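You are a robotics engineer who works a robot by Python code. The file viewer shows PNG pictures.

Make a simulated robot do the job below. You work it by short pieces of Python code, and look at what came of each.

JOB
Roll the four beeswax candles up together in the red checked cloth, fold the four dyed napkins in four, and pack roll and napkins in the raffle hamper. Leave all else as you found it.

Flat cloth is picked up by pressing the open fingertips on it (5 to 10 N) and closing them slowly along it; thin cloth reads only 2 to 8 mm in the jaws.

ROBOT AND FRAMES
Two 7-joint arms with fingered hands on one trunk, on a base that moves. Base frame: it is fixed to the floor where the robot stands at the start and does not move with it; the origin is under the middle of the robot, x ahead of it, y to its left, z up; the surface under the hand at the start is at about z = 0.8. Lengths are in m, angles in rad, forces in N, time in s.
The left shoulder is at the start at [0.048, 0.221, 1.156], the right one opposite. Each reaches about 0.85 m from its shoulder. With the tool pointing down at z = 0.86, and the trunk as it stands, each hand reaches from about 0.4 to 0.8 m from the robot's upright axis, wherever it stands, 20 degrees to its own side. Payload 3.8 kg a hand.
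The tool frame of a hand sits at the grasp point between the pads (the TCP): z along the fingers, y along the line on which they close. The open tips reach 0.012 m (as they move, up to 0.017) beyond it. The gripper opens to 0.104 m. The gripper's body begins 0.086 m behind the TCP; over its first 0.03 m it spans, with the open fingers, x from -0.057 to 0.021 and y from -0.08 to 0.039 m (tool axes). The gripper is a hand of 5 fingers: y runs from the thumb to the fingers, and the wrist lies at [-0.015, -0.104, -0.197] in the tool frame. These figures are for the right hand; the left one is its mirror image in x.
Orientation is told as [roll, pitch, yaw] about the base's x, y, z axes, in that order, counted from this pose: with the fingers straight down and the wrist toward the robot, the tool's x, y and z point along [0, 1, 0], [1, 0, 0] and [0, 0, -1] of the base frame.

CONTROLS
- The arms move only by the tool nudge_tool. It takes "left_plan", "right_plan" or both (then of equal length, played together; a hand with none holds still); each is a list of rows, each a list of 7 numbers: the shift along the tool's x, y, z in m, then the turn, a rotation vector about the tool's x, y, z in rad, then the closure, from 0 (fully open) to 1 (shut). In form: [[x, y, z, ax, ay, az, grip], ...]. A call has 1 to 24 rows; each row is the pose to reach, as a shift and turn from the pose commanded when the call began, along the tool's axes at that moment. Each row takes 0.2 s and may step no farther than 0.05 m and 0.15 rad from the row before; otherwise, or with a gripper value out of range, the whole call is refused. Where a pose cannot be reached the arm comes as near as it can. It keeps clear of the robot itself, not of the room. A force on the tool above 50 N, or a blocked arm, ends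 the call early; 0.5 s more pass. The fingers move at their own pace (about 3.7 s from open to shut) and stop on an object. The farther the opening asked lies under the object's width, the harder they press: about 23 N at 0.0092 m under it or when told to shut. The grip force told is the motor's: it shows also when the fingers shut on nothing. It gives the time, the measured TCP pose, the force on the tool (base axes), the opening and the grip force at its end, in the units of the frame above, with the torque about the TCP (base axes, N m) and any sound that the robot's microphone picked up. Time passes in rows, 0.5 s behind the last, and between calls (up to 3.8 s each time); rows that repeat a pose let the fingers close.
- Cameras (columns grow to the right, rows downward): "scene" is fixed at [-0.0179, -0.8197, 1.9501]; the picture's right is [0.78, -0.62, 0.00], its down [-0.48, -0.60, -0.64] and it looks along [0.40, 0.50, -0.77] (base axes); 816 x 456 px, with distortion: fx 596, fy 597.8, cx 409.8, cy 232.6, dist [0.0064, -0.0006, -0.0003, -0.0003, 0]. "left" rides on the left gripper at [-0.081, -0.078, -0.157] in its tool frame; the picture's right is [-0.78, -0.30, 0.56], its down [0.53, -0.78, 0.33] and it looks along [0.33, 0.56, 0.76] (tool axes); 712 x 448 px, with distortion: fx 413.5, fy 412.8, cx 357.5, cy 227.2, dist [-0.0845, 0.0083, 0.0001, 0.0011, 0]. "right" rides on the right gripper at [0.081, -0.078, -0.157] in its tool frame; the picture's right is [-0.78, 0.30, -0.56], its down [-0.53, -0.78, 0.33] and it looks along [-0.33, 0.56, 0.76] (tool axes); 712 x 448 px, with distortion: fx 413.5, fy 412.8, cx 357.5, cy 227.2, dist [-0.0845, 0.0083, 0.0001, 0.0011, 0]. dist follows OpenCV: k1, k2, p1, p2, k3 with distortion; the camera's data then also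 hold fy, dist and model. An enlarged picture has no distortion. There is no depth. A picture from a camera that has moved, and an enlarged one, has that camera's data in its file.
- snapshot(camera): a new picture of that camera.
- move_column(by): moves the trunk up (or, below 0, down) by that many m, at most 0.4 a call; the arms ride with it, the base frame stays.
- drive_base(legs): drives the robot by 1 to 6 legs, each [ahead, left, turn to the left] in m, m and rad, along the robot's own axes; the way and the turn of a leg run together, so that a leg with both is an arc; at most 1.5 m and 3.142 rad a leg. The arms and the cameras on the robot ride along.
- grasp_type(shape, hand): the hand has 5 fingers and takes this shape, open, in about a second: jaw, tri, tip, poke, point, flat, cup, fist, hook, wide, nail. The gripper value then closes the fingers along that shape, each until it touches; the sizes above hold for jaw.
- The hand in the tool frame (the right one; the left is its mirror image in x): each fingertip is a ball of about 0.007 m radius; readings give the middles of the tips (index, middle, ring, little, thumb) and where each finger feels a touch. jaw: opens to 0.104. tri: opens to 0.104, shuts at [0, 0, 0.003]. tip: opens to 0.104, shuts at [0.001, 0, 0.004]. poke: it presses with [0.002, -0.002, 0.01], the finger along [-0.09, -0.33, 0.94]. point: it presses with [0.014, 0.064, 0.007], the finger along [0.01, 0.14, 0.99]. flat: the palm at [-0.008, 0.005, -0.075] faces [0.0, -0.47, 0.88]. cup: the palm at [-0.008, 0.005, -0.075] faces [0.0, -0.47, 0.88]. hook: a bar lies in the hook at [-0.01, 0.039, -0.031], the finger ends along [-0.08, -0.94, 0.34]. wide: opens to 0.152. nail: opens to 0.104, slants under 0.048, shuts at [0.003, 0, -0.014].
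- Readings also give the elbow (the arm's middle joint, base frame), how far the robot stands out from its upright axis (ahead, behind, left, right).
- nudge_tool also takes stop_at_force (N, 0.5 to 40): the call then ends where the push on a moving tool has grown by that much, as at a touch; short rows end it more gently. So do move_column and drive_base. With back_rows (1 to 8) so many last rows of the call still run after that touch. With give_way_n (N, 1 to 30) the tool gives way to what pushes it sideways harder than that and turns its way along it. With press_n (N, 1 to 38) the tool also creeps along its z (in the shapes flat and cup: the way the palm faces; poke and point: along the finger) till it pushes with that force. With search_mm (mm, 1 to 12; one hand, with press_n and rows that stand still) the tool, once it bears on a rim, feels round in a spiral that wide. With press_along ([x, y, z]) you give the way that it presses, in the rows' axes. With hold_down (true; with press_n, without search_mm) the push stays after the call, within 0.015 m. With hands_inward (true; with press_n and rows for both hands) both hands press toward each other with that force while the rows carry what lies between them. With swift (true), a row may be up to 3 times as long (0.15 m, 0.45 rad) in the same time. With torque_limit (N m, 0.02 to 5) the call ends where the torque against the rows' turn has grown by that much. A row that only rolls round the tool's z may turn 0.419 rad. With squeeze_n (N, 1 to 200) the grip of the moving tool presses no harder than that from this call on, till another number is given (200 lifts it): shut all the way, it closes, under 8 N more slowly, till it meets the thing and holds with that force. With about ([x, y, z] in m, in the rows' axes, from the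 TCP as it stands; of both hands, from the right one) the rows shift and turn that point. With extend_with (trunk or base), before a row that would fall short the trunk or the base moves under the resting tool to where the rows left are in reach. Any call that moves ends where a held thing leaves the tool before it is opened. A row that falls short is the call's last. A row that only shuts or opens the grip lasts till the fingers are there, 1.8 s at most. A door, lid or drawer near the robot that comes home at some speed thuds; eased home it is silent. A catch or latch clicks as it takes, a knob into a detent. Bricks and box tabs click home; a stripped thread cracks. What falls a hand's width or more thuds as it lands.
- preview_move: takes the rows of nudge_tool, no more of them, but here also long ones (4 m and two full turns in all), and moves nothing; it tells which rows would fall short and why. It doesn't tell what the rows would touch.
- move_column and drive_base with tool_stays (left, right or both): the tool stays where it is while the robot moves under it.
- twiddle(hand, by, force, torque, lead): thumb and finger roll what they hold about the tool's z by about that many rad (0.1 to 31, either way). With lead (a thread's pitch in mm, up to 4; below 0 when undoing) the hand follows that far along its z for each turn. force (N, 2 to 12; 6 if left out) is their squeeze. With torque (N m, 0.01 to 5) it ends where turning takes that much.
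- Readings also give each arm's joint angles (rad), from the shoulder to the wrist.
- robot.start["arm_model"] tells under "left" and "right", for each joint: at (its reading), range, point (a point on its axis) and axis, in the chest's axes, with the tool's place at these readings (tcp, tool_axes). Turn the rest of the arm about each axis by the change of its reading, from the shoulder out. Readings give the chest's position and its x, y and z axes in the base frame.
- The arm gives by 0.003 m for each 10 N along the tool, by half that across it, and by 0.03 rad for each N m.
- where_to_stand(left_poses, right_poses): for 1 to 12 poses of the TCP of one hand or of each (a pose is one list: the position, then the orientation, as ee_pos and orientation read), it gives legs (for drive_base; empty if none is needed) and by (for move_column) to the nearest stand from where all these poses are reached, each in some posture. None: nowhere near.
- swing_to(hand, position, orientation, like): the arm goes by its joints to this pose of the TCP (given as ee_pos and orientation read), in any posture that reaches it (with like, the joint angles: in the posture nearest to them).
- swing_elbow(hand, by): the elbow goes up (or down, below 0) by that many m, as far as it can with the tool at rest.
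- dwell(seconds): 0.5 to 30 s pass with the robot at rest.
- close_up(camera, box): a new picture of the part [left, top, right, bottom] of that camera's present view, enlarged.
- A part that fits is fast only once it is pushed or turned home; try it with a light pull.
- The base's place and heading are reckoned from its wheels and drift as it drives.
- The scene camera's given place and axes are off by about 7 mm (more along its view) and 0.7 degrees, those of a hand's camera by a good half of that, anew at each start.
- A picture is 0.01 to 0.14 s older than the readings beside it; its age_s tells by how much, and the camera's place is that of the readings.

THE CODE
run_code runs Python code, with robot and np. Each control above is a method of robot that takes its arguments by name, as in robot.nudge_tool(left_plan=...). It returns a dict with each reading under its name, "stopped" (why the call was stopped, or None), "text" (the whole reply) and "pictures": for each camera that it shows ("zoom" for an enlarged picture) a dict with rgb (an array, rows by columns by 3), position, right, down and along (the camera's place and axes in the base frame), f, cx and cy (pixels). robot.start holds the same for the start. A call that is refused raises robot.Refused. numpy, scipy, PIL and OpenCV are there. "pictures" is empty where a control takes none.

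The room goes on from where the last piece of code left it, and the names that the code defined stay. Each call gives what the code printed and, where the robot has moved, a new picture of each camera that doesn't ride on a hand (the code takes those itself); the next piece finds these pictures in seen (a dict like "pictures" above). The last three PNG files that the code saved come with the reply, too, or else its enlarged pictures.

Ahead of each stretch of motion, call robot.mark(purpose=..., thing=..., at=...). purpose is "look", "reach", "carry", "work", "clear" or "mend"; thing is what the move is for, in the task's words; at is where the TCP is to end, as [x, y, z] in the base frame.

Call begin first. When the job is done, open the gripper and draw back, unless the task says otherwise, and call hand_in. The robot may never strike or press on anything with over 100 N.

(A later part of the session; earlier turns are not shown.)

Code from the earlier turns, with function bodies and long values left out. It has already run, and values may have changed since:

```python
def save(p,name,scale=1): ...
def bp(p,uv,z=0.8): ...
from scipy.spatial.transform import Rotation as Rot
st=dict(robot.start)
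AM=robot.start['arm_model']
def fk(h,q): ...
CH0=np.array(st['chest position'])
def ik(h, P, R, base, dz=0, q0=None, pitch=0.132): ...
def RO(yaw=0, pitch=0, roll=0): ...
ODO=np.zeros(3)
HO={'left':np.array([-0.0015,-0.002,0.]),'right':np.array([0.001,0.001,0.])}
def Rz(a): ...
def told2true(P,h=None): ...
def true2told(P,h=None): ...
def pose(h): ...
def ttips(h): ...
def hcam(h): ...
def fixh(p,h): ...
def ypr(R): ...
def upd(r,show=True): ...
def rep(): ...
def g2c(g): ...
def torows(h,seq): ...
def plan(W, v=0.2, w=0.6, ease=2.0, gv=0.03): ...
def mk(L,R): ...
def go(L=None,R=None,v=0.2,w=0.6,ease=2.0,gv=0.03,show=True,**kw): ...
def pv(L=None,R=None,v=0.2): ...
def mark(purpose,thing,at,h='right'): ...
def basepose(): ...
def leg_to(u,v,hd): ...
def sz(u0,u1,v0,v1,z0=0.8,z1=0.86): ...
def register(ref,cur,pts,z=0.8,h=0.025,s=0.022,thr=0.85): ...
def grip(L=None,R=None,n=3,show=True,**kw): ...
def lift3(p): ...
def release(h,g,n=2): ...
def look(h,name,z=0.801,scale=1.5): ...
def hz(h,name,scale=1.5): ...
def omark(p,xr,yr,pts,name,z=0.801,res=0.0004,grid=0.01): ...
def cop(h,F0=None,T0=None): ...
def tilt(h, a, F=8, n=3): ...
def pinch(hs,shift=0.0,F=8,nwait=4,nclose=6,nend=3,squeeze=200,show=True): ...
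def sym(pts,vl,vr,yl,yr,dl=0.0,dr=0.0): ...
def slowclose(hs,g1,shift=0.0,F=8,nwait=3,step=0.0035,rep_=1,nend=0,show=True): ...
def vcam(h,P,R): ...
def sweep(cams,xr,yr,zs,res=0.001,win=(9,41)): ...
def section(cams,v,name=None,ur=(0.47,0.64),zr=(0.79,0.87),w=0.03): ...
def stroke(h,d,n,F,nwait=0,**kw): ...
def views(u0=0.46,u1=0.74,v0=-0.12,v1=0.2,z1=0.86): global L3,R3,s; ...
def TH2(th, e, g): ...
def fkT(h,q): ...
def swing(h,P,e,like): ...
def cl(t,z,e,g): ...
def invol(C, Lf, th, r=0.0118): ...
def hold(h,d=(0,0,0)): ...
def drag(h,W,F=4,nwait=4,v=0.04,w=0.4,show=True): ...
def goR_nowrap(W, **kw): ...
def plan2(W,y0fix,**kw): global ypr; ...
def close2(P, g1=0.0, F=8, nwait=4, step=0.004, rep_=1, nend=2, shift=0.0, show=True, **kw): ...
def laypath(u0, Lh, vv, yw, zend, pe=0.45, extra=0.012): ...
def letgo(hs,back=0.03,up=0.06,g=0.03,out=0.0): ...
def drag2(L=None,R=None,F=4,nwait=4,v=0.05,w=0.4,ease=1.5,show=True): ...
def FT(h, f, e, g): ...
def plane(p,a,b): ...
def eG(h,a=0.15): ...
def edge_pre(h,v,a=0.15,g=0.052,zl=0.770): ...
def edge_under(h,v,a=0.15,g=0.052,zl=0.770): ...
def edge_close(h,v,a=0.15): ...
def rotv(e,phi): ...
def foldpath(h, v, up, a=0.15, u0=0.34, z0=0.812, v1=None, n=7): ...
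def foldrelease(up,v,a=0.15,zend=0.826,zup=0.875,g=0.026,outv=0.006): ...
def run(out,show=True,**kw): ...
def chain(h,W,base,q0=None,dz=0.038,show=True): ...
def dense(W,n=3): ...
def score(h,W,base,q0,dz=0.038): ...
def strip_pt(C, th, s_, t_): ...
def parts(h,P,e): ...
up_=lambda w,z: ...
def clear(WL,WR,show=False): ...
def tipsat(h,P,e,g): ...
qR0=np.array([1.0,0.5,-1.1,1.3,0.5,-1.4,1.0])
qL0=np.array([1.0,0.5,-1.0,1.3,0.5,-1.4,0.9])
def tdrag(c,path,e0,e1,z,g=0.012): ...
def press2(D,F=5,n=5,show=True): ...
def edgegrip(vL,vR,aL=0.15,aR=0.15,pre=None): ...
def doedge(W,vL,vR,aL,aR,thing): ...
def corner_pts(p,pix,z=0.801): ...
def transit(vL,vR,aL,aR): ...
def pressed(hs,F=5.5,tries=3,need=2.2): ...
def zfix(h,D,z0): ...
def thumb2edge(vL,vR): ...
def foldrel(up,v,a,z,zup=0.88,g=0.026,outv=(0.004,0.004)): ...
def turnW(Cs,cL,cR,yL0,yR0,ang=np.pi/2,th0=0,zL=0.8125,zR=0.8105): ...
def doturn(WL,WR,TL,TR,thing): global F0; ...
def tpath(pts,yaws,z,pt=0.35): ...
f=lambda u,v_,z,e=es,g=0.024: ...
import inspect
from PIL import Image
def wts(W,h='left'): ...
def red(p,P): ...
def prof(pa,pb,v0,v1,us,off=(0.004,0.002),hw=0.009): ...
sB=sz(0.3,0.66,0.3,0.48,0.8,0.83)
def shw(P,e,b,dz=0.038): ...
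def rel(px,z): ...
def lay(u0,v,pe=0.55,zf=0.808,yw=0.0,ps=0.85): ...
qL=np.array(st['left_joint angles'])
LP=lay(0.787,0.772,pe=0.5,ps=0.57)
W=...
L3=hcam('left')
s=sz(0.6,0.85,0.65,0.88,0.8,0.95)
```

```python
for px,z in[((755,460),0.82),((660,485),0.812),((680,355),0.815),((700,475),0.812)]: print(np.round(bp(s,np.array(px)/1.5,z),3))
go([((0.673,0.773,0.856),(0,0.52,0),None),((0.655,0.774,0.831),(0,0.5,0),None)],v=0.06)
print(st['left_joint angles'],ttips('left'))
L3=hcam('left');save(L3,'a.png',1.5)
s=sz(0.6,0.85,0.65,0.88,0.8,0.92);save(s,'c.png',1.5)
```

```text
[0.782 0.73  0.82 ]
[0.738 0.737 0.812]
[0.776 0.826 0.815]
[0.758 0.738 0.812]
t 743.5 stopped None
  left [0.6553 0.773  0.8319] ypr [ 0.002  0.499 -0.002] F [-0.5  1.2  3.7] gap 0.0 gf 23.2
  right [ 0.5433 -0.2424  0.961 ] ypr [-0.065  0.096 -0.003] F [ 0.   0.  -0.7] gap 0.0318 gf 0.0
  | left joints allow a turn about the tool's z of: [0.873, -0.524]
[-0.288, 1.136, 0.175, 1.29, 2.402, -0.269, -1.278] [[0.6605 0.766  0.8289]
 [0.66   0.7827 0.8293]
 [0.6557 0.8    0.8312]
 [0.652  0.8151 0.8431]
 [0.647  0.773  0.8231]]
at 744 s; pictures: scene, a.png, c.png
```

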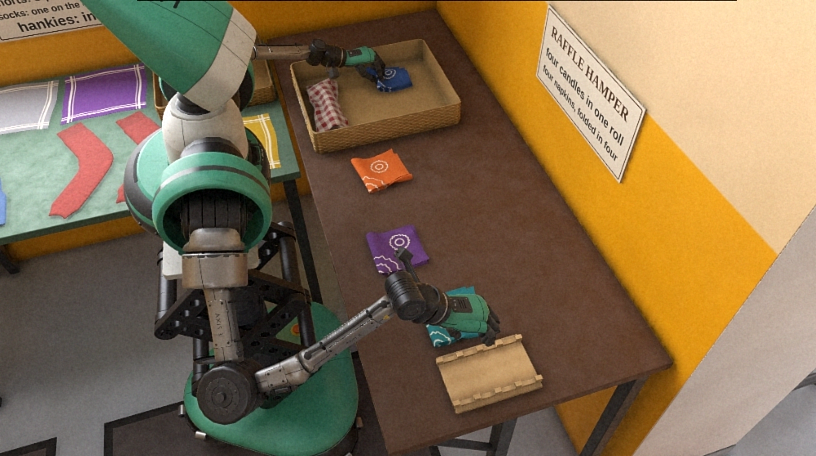

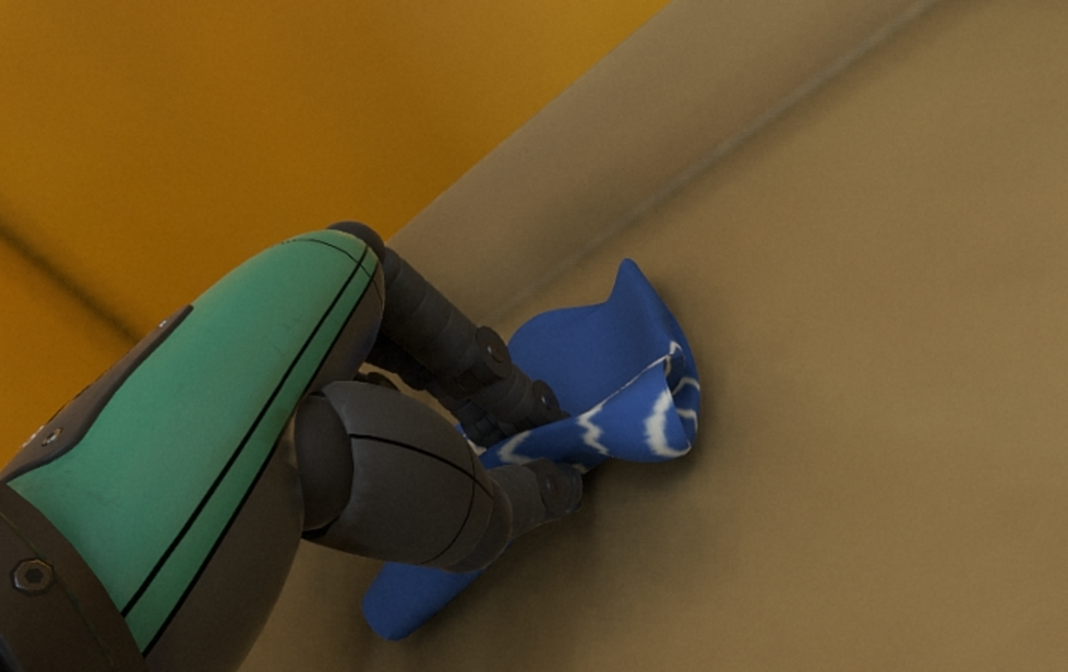

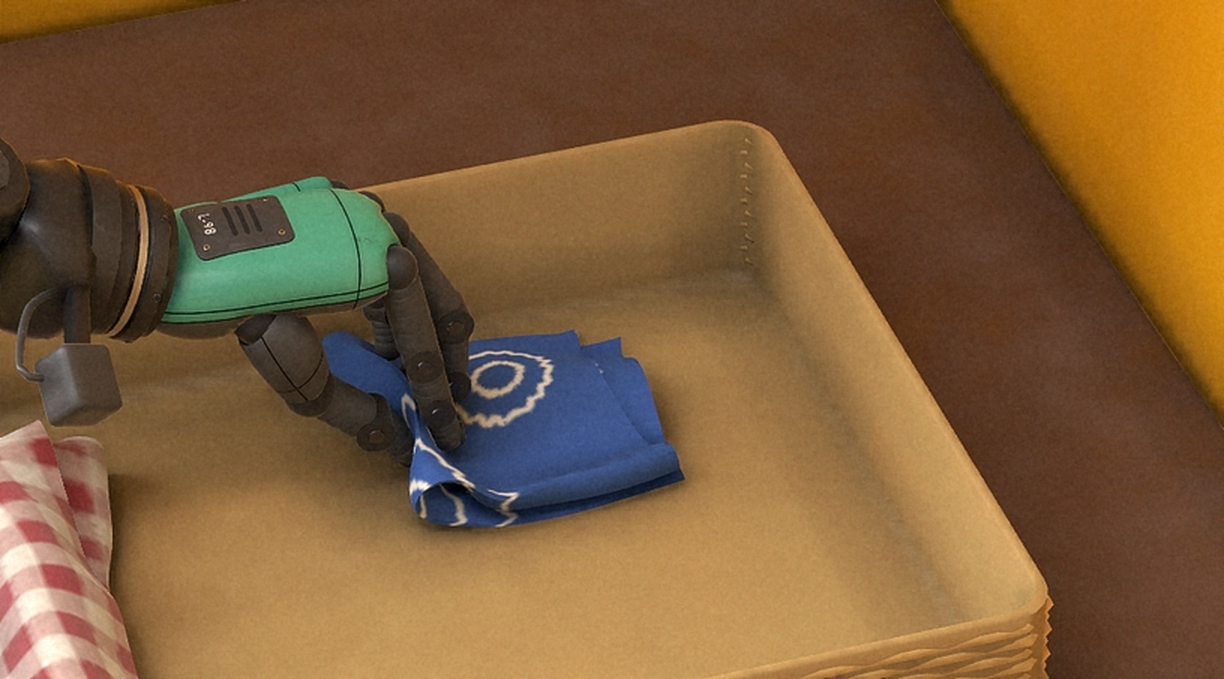

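```python
def pre(w,bf):
    # pose now that becomes w once the base stands at bf
    b=basepose();P=np.array(w[0],float);r=Rz(-bf[2])@(P-np.r_[bf[:2],0]);Q=Rz(b[2])@r+np.r_[b[:2],0]
    e=np.r_[w[1],0,0][:3].copy();e[0]+=b[2]-bf[2];return (Q,tuple(e),w[2])
sT=sz(0.46,0.68,-0.2,0.2,0.8,0.83)
omark(sT,(0.40,0.70),(-0.22,0.22),[(0.557,-0.101)],'a.png',z=0.81,res=0.0004)
BF=(-0.01,0.11,0.1)
cO=(0.534,0.393);cT=(0.553,-0.103)
DL=tpath([cO,(0.455,0.386),(0.374,0.38)],[0.1,0.035,-0.03],0.8135)
DR=tpath([cT,(0.465,-0.075),(0.376,-0.05)],[0.15,0.15,0.15],0.810)
print(score('left',DL,BF,qL0));print(score('right',DR,BF,qR0))
HL=pre(up_(DL[0],0.06),BF);HR=pre(up_(DR[0],0.06),BF);print(HL,HR)
def relW(h,back=0.03,g=0.03):
    p,R=pose(h);e=tuple(ypr(R));y=R[:,1].copy();y[2]=0;y/=np.linalg.norm(y)
    return [(p+[0,0,0.006]-0.003*y,e,0.02),(p+[0,0,0.02]-back*y,e,g),(p+[0,-0.01,0.075]-(back+0.002)*y,(e[0],e[1]*0.75,e[2]),g)]
WL=relW('left')+[((0.66,0.62,0.935),(-0.03,0.33,0),0.02),((0.69,0.48,0.925),(-0.05,0.33,0),0.012),HL]
pr,Rr=pose('right');er=ypr(Rr)
WR=[(pr,er,None)]*3+[(pr*0.6+HR[0]*0.4+[0,0,0.01],er*0.6+np.array(HR[1])*0.4,0.02),(pr*0.25+HR[0]*0.75+[0,0,0.01],er*0.25+np.array(HR[1])*0.75,0.012),HR]
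qL=np.array(st['left_joint angles']);chain('left',WL,basepose(),qL)
pv(WL,WR)
```

```text
err 0.000 min|q6| 0.78 margin 0.22(j4) elbow z 1.03-1.11 qend [ 0.3  1.4 -0.9  2.3 -0.3 -0.8  1.5]
err 0.000 min|q6| 0.66 margin 0.11(j4) elbow z 1.07-1.09 qend [ 0.3  1.3 -1.1  2.4 -0.4 -1.   1.6]
(array([0.7167, 0.3685, 0.8811]), (np.float64(-0.0672302107221889), np.float64(0.35), np.float64(0.0)), 0.012) (array([ 0.6529, -0.1232,  0.8776]), (np.float64(-0.017230210722188916), np.float64(0.35), np.float64(0.0)), 0.012)
[0.652 0.773 0.838] [-0.27  1.13  0.21  1.27  2.41 -0.31 -1.29] err 0.000 0.000 elbow [0.18 0.67 1.07]
[0.625 0.773 0.852] [-0.52  1.12  0.44  1.39  2.39 -0.3  -1.24] err 0.000 0.000 elbow [0.15 0.67 1.08]
[0.623 0.763 0.907] [-0.92  1.25  0.82  1.54  1.95 -0.35 -0.62] err 0.000 0.000 elbow [0.15 0.69 1.14]
[0.66  0.62  0.935] [-0.67  1.3   0.63  1.9   0.99 -0.51  0.41] err 0.000 0.000 elbow [0.17 0.69 1.13]
[0.69  0.48  0.925] [-0.85  1.8   0.57  2.03  0.35 -0.59  1.47] err 0.000 0.000 elbow [0.28 0.67 1.22]
[0.717 0.368 0.881] [-1.12  2.25  0.68  1.93  0.16 -0.77  1.97] err 0.000 0.000 elbow [0.39 0.6  1.23]
19 rows; every row is in reach
left fingertips at the last pose, as now bent (base frame): [[0.808, 0.093, 0.877], [0.814, 0.108, 0.876], [0.817, 0.126, 0.879], [0.82, 0.14, 0.892], [0.797, 0.105, 0.873]]
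right fingertips at the last pose, as now bent (base frame): [[0.592, -0.344, 0.878], [0.586, -0.36, 0.878], [0.578, -0.376, 0.882], [0.571, -0.389, 0.894], [0.55, -0.335, 0.864]]
at 744 s; pictures: scene, a.png
```

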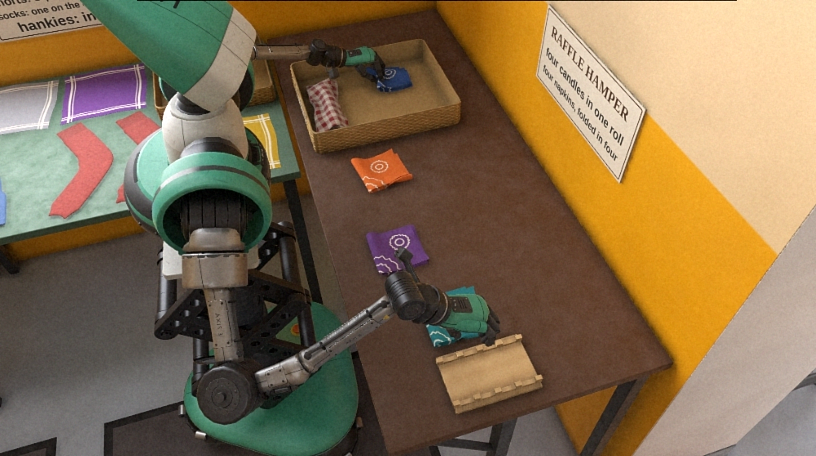

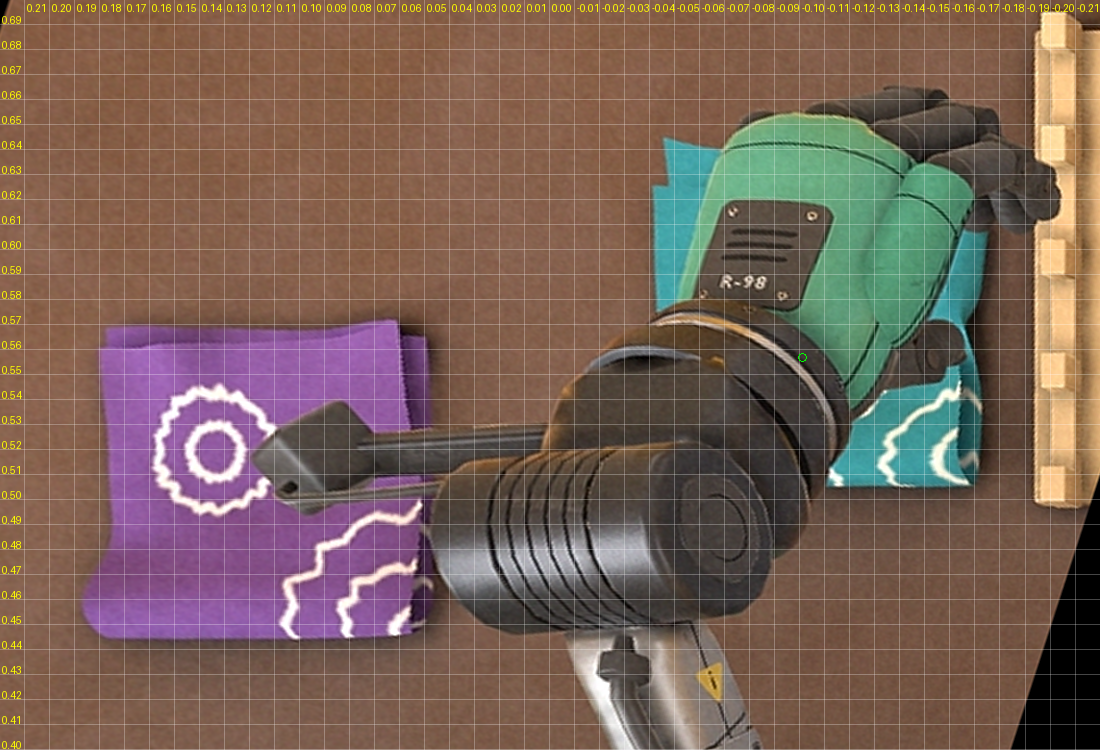

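```python
mark('clear','blue napkin',HL[0],'left')
go(WL,WR,v=[0.05,0.06,0.1,0.17,0.17,0.15],gv=0.026)
print(st['left_joint angles'],st['left_elbow'])
s=sz(0.38,0.85,0.5,0.88,0.8,0.88);save(s,'c.png',1.5)
omark(s,(0.38,0.84),(0.5,0.88),[],'b.png',z=0.815,res=0.0005)
```

```text
t 749.7 stopped None
  left [0.7183 0.3702 0.8807] ypr [-0.061  0.351 -0.002] F [-0.9  1.3  1.8] gap 0.011 gf 0.1
  right [ 0.6515 -0.125   0.8779] ypr [-0.016  0.348 -0.004] F [ 0.2 -0.  -0.6] gap 0.01 gf 0.1
  | left joints allow a turn about the tool's z of: [1.92, -0.698] | right joints allow a turn about the tool's z of: [3.84, -3.491]
[-1.112, 2.349, 0.609, 1.906, 0.169, -0.785, 2.065] [0.5749, 0.409, 1.25]
at 750 s; pictures: scene, c.png, b.png
```

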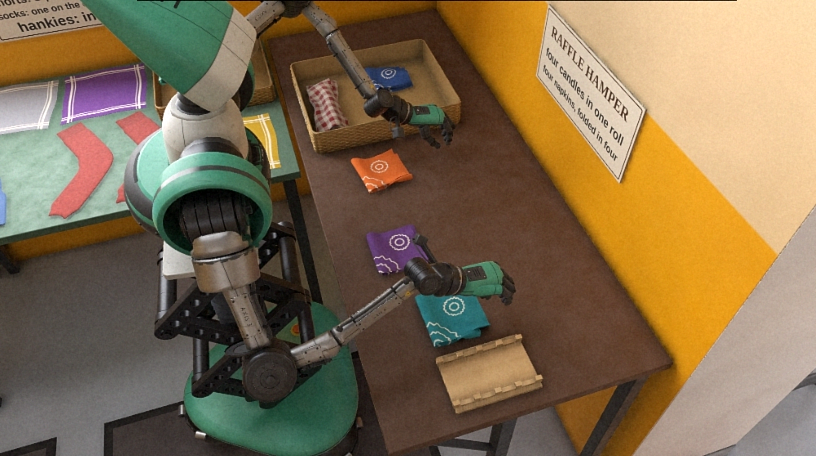

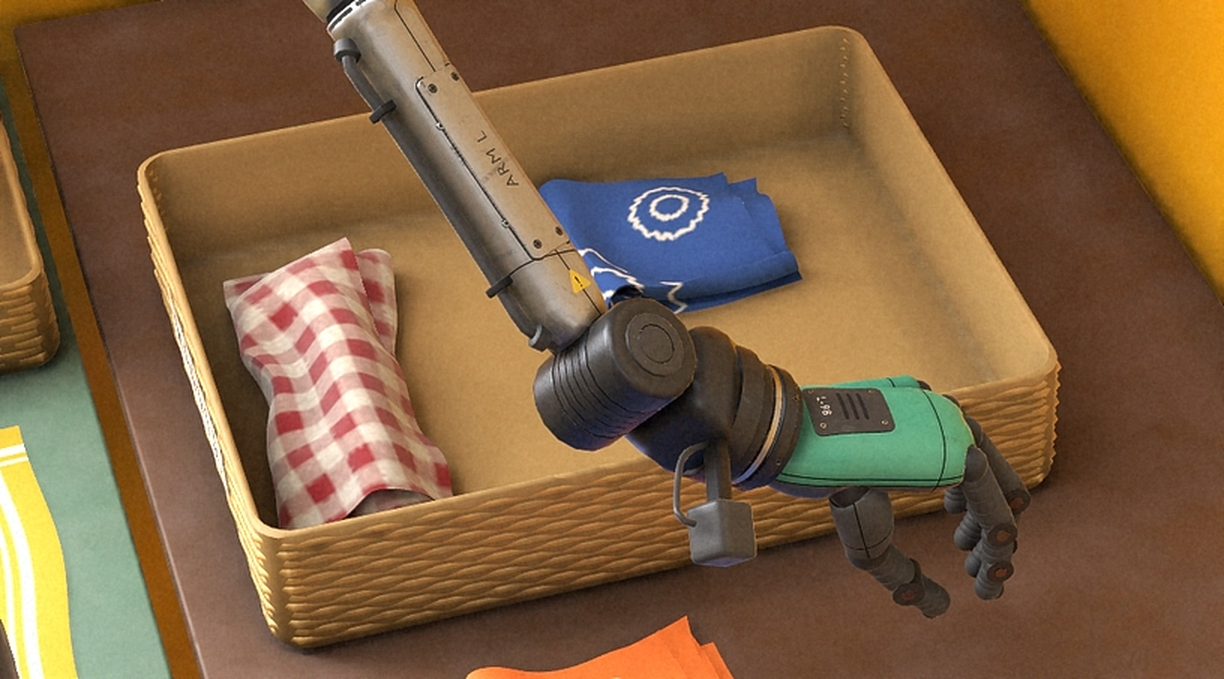

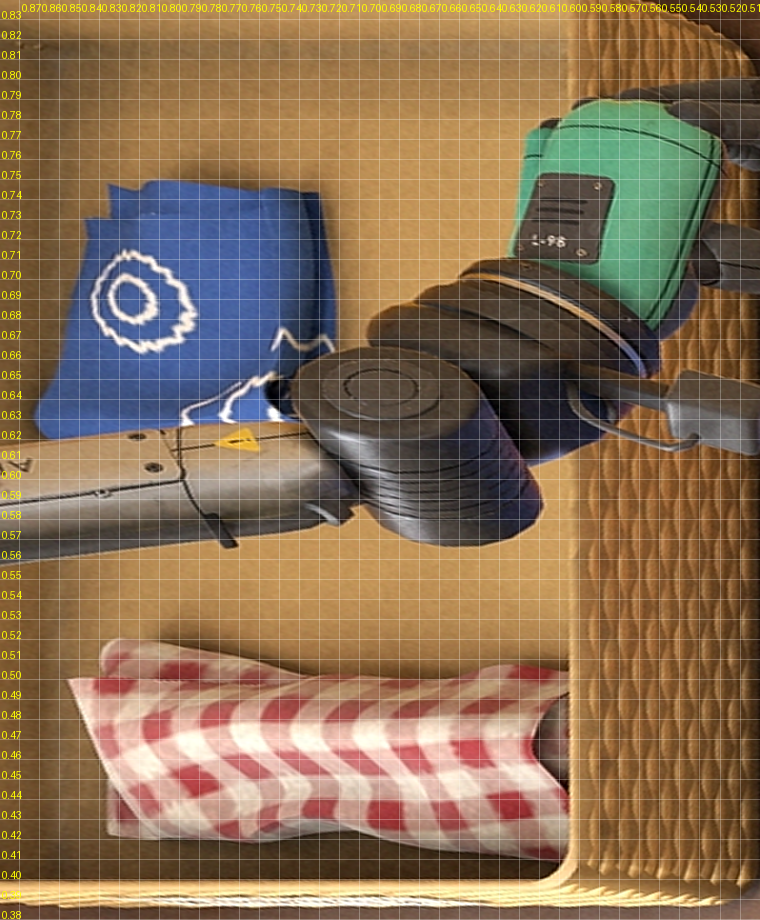

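```python
mark('reach','orange napkin',DL[0][0],'left')
upd(robot.drive_base(legs=[leg_to(*BF)]));print(basepose())
print(st['left_joint angles'],st['left_elbow'])
E=edge_pre('left',0.378,0)
lift=[up_(DL[-1],0.03),(TH2((0.318,0.38,0.845),(0,0.58,0),0.054),(0,0.58,0),0.054)]
pv(DL+lift+E)
pv(None,DR)
L3=hcam('left');R3=hcam('right')
omark(L3,(0.44,0.66),(0.28,0.52),[cO],'a.png',z=0.812,res=0.0004)
omark(R3,(0.44,0.70),(-0.22,0.02),[cT],'b.png',z=0.812,res=0.0004)
s=sz(0.38,0.85,0.5,0.88,0.8,0.88);save(s,'c.png',1.5)
```

```text
t 751.7 stopped None
  left [0.5459 0.3925 0.8812] ypr [ 0.103  0.351 -0.002] F [-1.   1.2  1.8] gap 0.011 gf 0.2
  right [ 0.5598 -0.1068  0.8769] ypr [ 0.147  0.353 -0.004] F [ 0.  -0.4 -0.8] gap 0.01 gf 0.1
[-0.0127  0.1124  0.0908]
[-1.133, 2.339, 0.609, 1.869, 0.15, -0.747, 2.075] [0.375, 0.4521, 1.245]
18 rows; left hand would fall short: row 16, 17, 18 (row 16: joint 1 at its end (1 is at the shoulder); short by 0.014 m and 0.035 rad; another posture of the arm reaches the last pose; with extend_with the robot looks for a place from which the rows are in reach)
left fingertips at the last pose, as now bent (base frame): [[0.451, 0.235, 0.8], [0.457, 0.251, 0.8], [0.46, 0.268, 0.803], [0.46, 0.284, 0.814], [0.434, 0.248, 0.782]]
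8 rows; every row is in reach
right fingertips at the last pose, as now bent (base frame): [[0.364, -0.175, 0.816], [0.361, -0.191, 0.816], [0.357, -0.208, 0.82], [0.352, -0.221, 0.832], [0.338, -0.176, 0.808]]
at 752 s; pictures: scene, a.png, b.png, c.png
```

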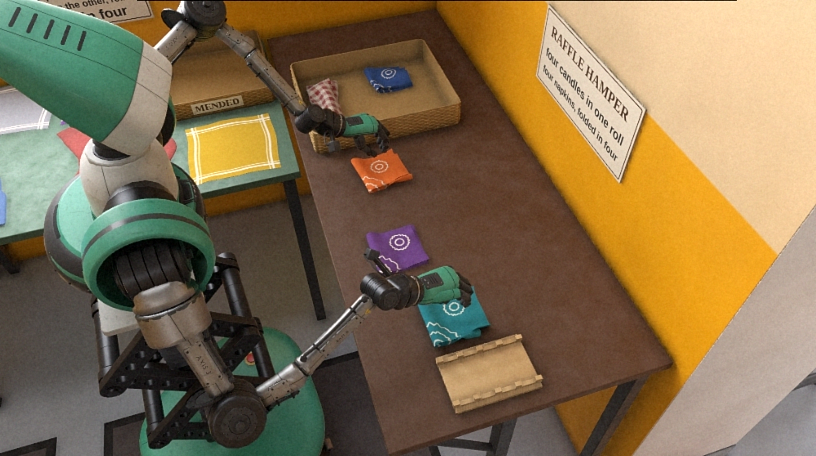

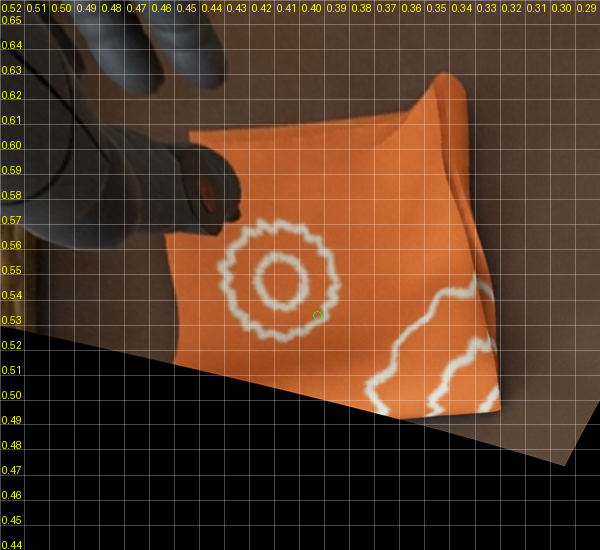

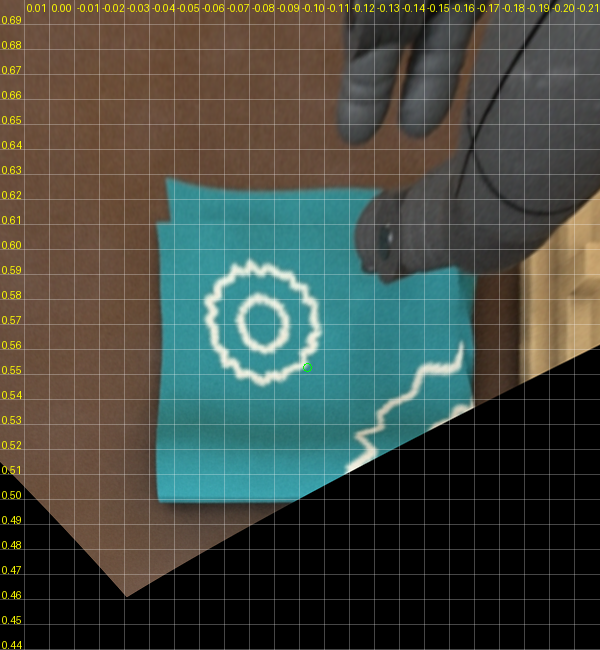

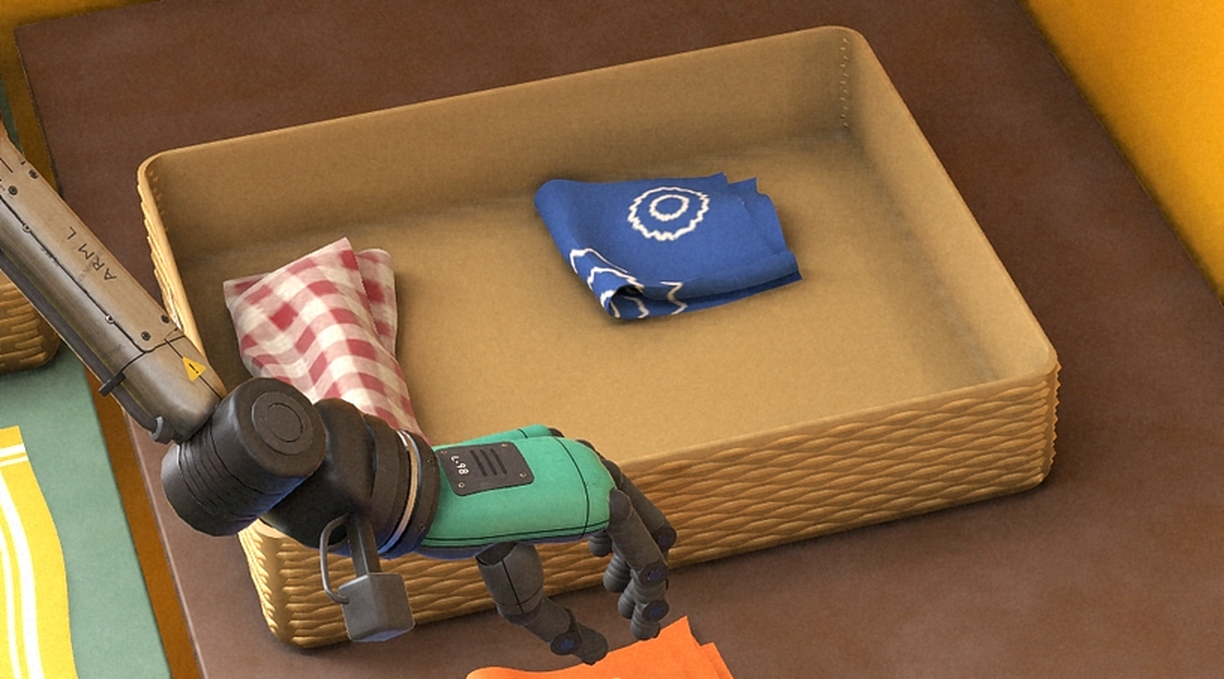

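```python
mark('reach','orange napkin',DL[0][0],'left')
upd(robot.swing_elbow(hand='left',by=-0.18))
print(st['left_joint angles'],st['left_elbow'])
pv(DL+lift+E)
L3=hcam('left');R3=hcam('right')
omark(L3,(0.44,0.66),(0.28,0.52),[cO],'a.png',z=0.806,res=0.0004)
omark(sB,(0.44,0.66),(0.28,0.52),[cO],'b.png',z=0.806,res=0.0004)
sT=sz(0.46,0.68,-0.2,0.0,0.8,0.83)
A=[]
for p_ in(R3,sT):
    omark(p_,(0.44,0.70),(-0.22,0.02),[cT],'c.png',z=0.806,res=0.0004);A.append(np.array(Image.open('c.png')))
Image.fromarray(np.hstack(A)).save('c.png')
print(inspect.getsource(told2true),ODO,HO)
```

```text
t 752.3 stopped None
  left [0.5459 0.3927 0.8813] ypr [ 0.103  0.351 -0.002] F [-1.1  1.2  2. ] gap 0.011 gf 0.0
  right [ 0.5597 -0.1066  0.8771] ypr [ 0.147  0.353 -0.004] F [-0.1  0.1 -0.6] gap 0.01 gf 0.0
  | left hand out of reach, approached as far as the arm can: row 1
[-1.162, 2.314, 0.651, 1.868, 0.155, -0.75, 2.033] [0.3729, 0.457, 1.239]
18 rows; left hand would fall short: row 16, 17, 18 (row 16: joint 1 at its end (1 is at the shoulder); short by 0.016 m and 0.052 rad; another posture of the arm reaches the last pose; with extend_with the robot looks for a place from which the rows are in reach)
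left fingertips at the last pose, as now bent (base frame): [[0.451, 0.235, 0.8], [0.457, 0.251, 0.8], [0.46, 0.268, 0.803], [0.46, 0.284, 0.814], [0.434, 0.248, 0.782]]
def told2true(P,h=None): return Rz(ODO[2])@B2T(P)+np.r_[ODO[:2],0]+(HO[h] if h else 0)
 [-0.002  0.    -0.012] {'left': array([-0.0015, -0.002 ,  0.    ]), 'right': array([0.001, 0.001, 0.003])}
at 752 s; pictures: scene, a.png, b.png, c.png
```

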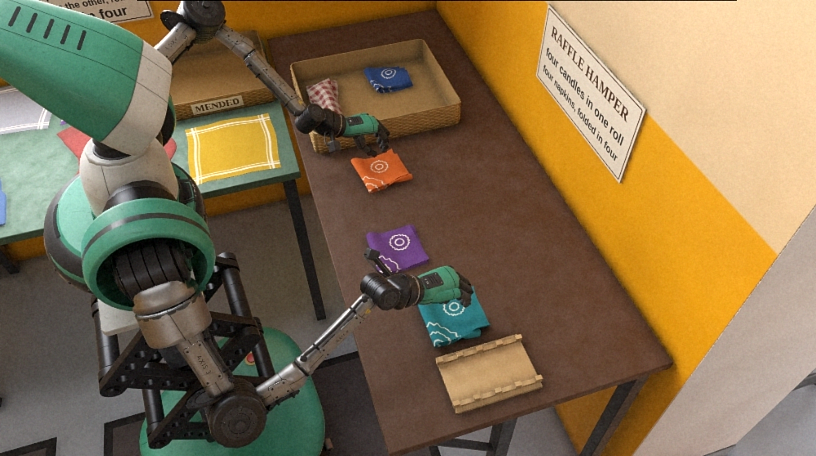

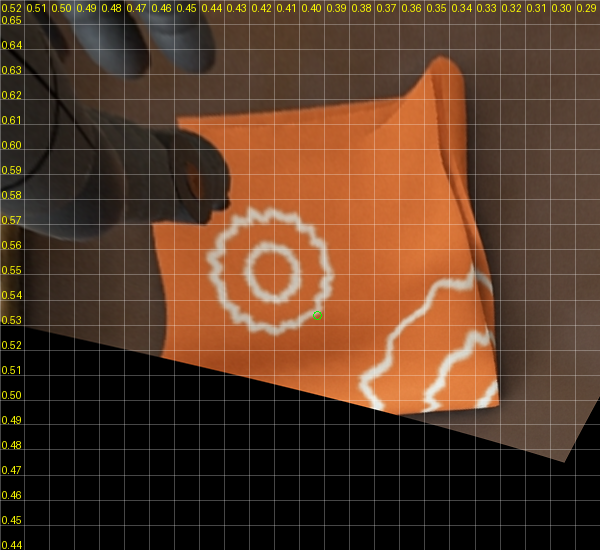

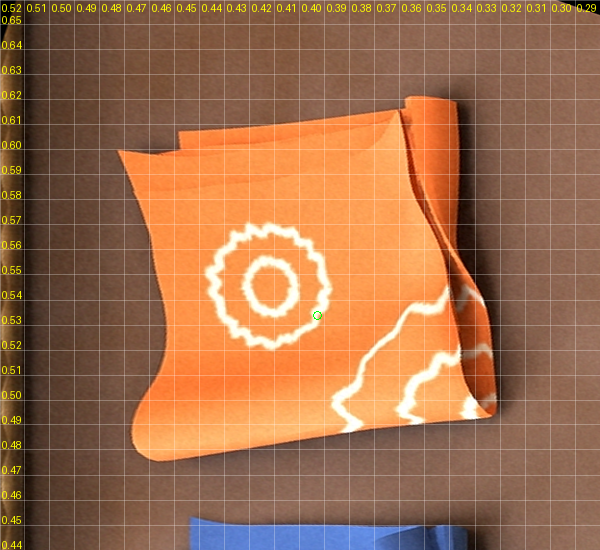

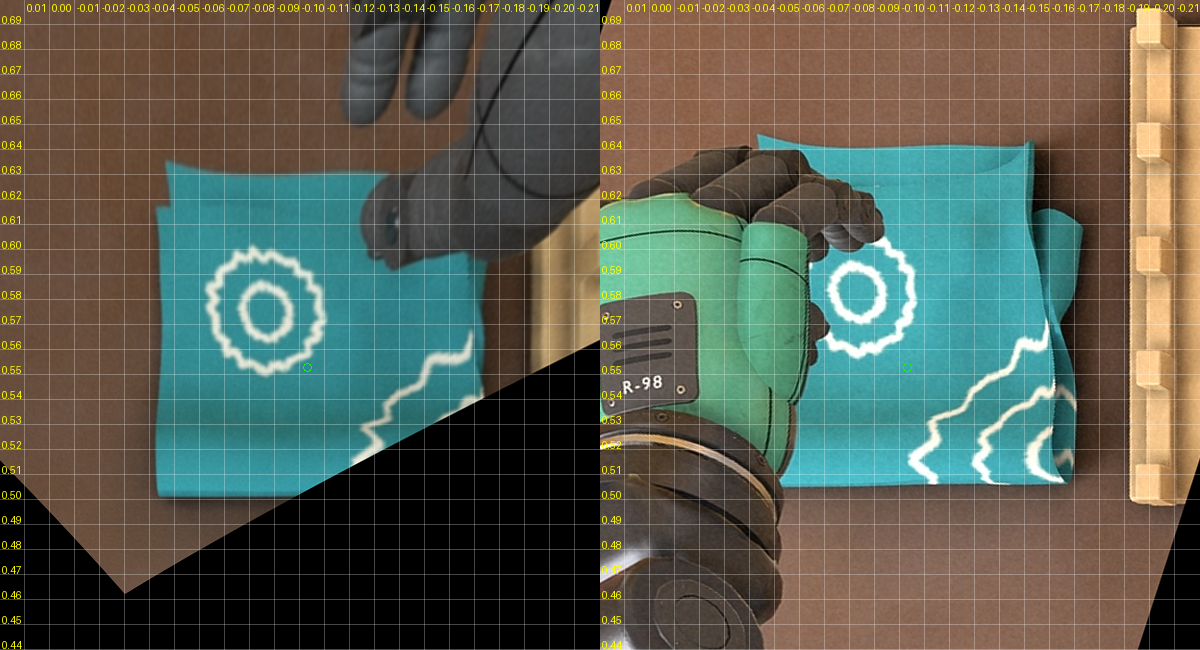

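```python
qL=np.array(st['left_joint angles']);b=basepose()
Wd=[(pose('left')[0],ypr(pose('left')[1]),0)]+DL+lift+E
Q=chain('left',dense(Wd,2),b,qL)
def fkT(q,h='left',b=None,dz=0.038,pitch=0.132):
    b=basepose() if b is None else b
    Rb=Rz(b[2]);ca=Rb@Rot.from_euler('y',pitch).as_matrix();c=np.r_[b[:2],0]+Rb@(CH0+[0,0,dz])
    a,R_,pts=fk(h,q);return c+ca@a,ca@R_,[c+ca@x for x in pts]
def jpath(q0,q1,n=8):
    for t in np.linspace(0,1,n):
        a,R_,pts=fkT(q0+(q1-q0)*t);print(np.round(a,3),np.round(ypr(R_),2),'elbow',np.round(pts[3],2))
q1,ep,er,el=ik('left',pose('left')[0],pose('left')[1],b,0.038,qL0);print(q1,ep)
jpath(qL,q1)
```

```text
[0.546 0.393 0.881] [-1.09  2.28  0.64  1.93  0.16 -0.78  2.02] err 0.000 0.000 elbow [0.19 0.56 1.24]
[0.546 0.393 0.851] [-1.12  2.37  0.56  1.87  0.06 -0.78  2.19] err 0.000 0.000 elbow [0.21 0.55 1.24]
[0.546 0.394 0.821] [-1.12  2.54  0.41  1.81 -0.02 -0.78  2.45] err 0.001 0.002 elbow [0.24 0.51 1.24]
[0.507 0.39  0.821] [-1.09  2.47  0.37  1.95 -0.1  -0.86  2.45] err 0.000 0.000 elbow [0.23 0.53 1.25]
[0.467 0.386 0.821] [-1.06  2.4   0.31  2.08 -0.19 -0.92  2.44] err 0.000 0.000 elbow [0.21 0.55 1.25]
[0.427 0.383 0.821] [-1.03  2.34  0.24  2.19 -0.29 -0.99  2.43] err 0.000 0.000 elbow [0.2  0.56 1.25]
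[0.386 0.38  0.821] [-1.    2.28  0.15  2.3  -0.39 -1.05  2.42] err 0.000 0.000 elbow [0.18 0.57 1.25]
[0.386 0.38  0.836] [-0.93  2.27  0.12  2.34 -0.37 -1.03  2.4 ] err 0.000 0.000 elbow [0.18 0.57 1.26]
[0.386 0.38  0.851] [-0.85  2.27  0.08  2.37 -0.34 -1.01  2.39] err 0.000 0.000 elbow [0.17 0.57 1.28]
[0.366 0.38  0.859] [-0.9   2.2   0.03  2.43 -0.52 -1.19  2.4 ] err 0.000 0.000 elbow [0.16 0.59 1.26]
[0.346 0.38  0.867] [-0.99  2.15  0.    2.46 -0.7  -1.36  2.4 ] err 0.000 0.000 elbow [0.15 0.59 1.24]
[0.337 0.379 0.851] [-1.12  2.33 -0.    2.42 -0.71 -1.55  2.54] err 0.002 0.010 elbow [0.2  0.57 1.23]
[0.328 0.378 0.836] [-1.12  2.09 -0.    2.39 -0.89 -1.4   2.44] err 0.013 0.067 elbow [0.14 0.6  1.21]
[0.324 0.378 0.822] [-1.12  1.95 -0.    2.36 -1.   -1.28  2.41] err 0.022 0.106 elbow [0.1  0.62 1.2 ]
[0.321 0.378 0.808] [-1.12  1.82 -0.    2.33 -1.12 -1.17  2.39] err 0.031 0.141 elbow [0.07 0.63 1.19]
[0.324 0.378 0.802] [-1.12  1.86 -0.    2.32 -1.09 -1.18  2.42] err 0.034 0.155 elbow [0.08 0.62 1.19]
[0.327 0.378 0.795] [-1.12  1.9  -0.    2.31 -1.06 -1.19  2.44] err 0.037 0.169 elbow [0.09 0.62 1.19]
[ 0.7133  0.9845 -0.8932  1.9303  0.204  -0.9166  1.0925] 8.171793015467899e-07
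[0.546 0.392 0.853] [ 0.1   0.31 -0.  ] elbow [0.21 0.56 1.23]
[0.54  0.535 0.905] [0.21 0.4  0.17] elbow [0.15 0.59 1.26]
[0.503 0.636 0.931] [0.34 0.44 0.24] elbow [0.09 0.62 1.25]
[0.463 0.684 0.924] [0.46 0.43 0.23] elbow [0.04 0.63 1.22]
[0.446 0.676 0.893] [0.51 0.38 0.17] elbow [0.01 0.63 1.18]
[0.463 0.617 0.862] [0.48 0.32 0.09] elbow [0.02 0.62 1.12]
[0.503 0.517 0.855] [0.34 0.31 0.02] elbow [0.05 0.6  1.08]
[0.546 0.393 0.881] [ 0.1   0.35 -0.  ] elbow [0.11 0.58 1.05]
at 752 s; pictures: none, as the robot has not moved
```

```python
F0={'left':np.array([-1,1.2,1.9]),'right':np.array([0,0,-0.7])}
cO=(0.546,0.393);cT=(0.552,-0.106)
DL=tpath([cO,(0.465,0.385),(0.384,0.377)],[0.1,0.035,-0.03],0.8135)
DR=tpath([cT,(0.461,-0.082),(0.370,-0.058)],[0.15,0.15,0.15],0.810)
pv(DL,DR)
mark('reach','orange napkin',DL[0][0],'left')
go([up_(DL[0],0.02),DL[0]],[up_(DR[0],0.02),DR[0]],v=0.07)
ok=pressed(['left','right']);rep();print(ok)
L3=hcam('left');save(L3,'a.png',1.5);R3=hcam('right');save(R3,'b.png',1.5)
```

```text
8 rows; left hand would fall short: row 2, 3 (row 2: joint 1, 2 at its end (1 is at the shoulder); short by 0.009 m and 0.0 rad; another posture of the arm reaches the last pose; with extend_with the robot looks for a place from which the rows are in reach)
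left fingertips at the last pose, as now bent (base frame): [[0.517, 0.209, 0.821], [0.523, 0.225, 0.821], [0.528, 0.241, 0.824], [0.532, 0.256, 0.837], [0.495, 0.224, 0.812]]
right fingertips at the last pose, as now bent (base frame): [[0.356, -0.181, 0.816], [0.352, -0.197, 0.816], [0.349, -0.214, 0.82], [0.344, -0.227, 0.832], [0.329, -0.181, 0.807]]
t 754.4 stopped None
  left [0.5579 0.396  0.8333] ypr [0.099 0.347 0.   ] F [-1.   1.   1.8] gap 0.011 gf 0.1
  right [ 0.5649 -0.1015  0.8229] ypr [ 0.149  0.353 -0.004] F [ 0.2 -0.  -0.7] gap 0.01 gf 0.1
  | left hand out of reach, approached as far as the arm can: row 5 (row 5: joint 1, 2 at its end (1 is at the shoulder); short by 0.007 m and 0.0 rad) | left joints allow a turn about the tool's z of: [0.524, 0.0] | right joints allow a turn about the tool's z of: [1.396, -3.491]
{'left': np.float64(-0.5), 'right': np.float64(3.3)}
t 756.3 stopped None
  left [0.555  0.3976 0.8312] ypr [0.099 0.347 0.   ] F [-1.   1.2  1.4] gap 0.0105 gf 0.0
  right [ 0.565  -0.102   0.8153] ypr [ 0.149  0.354 -0.004] F [-1.  -0.5  2.6] gap 0.0088 gf 0.1
  | left hand out of reach, approached as far as the arm can: row 1 (row 1: joint 1, 2 at its end (1 is at the shoulder); short by 0.0 m and 0.0 rad) | left joints allow a turn about the tool's z of: [0.524, 0.0] | right joints allow a turn about the tool's z of: [1.396, -3.491]
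False
at 756 s; pictures: scene, a.png, b.png
```

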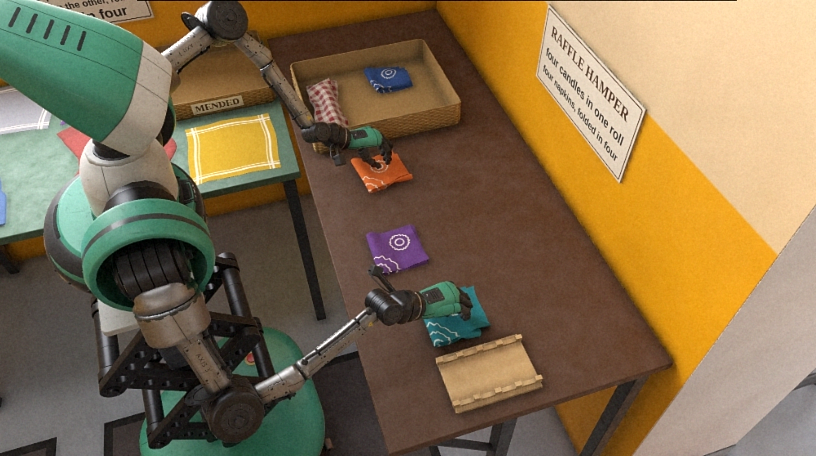

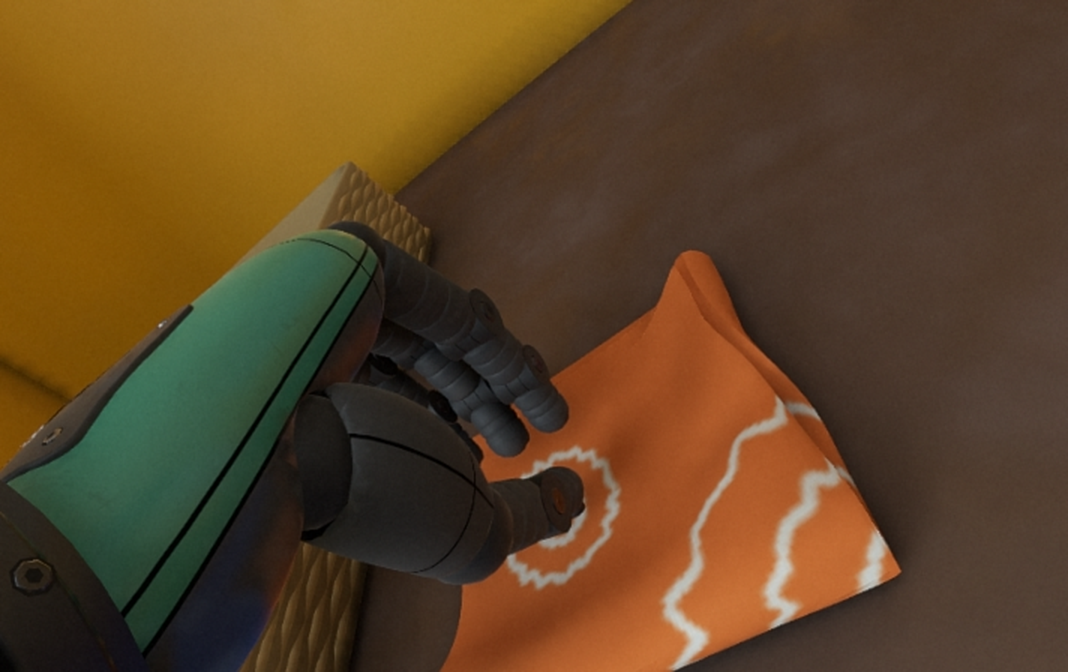

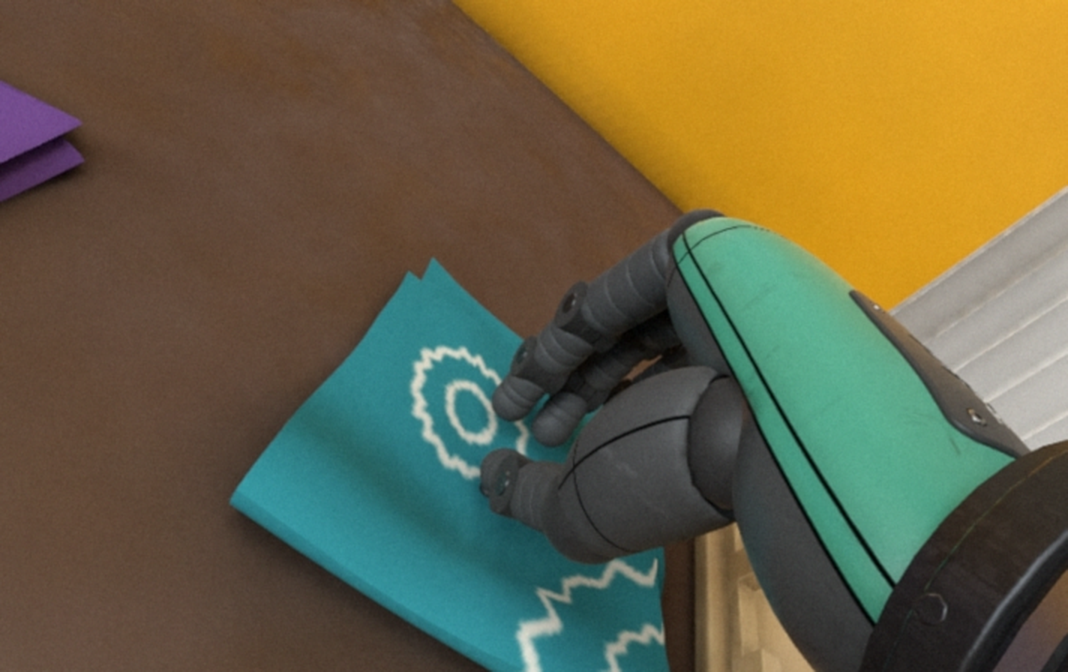

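```python
mark('work','teal napkin',DR[-1][0],'right')
drag2(None,zfix('right',DR[1:],DR[0][0][2]),F=4.2,nwait=0,v=0.06)
qL=np.array(st['left_joint angles']);print(qL);b=basepose()
for k in('at','axis','point'): print(k,np.round(np.array(AM['left'][k]),3).tolist())
R3=hcam('right');save(R3,'b.png',1.5)
s=sz(0.28,0.6,-0.15,0.2,0.8,0.86);omark(s,(0.28,0.6),(-0.18,0.22),[],'c.png',z=0.81,res=0.0004)
```

```text
t 760.1 stopped None
  left [0.5552 0.3978 0.831 ] ypr [0.099 0.347 0.   ] F [-1.2  1.1  2. ] gap 0.0105 gf 0.0
  right [ 0.3818 -0.0574  0.8181] ypr [0.156 0.349 0.002] F [ 1.5 -0.4  3.3] gap 0.0125 gf 0.1
  | right joints allow a turn about the tool's z of: [0.524, -0.873]
[-1.175  2.555  0.429  1.724  0.007 -0.717  2.428]
at [1.682, 0.272, -1.484, 1.647, -2.22, 1.516, -1.769]
axis [[0.0, -1.0, 0.0], [-0.111, 0.0, 0.994], [-0.957, -0.269, -0.107], [0.134, -0.084, -0.987], [-0.183, 0.977, -0.108], [0.695, 0.206, 0.689], [-0.704, 0.003, 0.71]]
point [[0.04, 0.152, -0.005], [0.04, 0.221, -0.005], [0.124, 0.245, 0.005], [0.328, 0.271, 0.03], [0.376, 0.174, 0.045], [0.416, -0.043, 0.069], [0.455, -0.044, 0.03]]
at 760 s; pictures: scene, b.png, c.png
```

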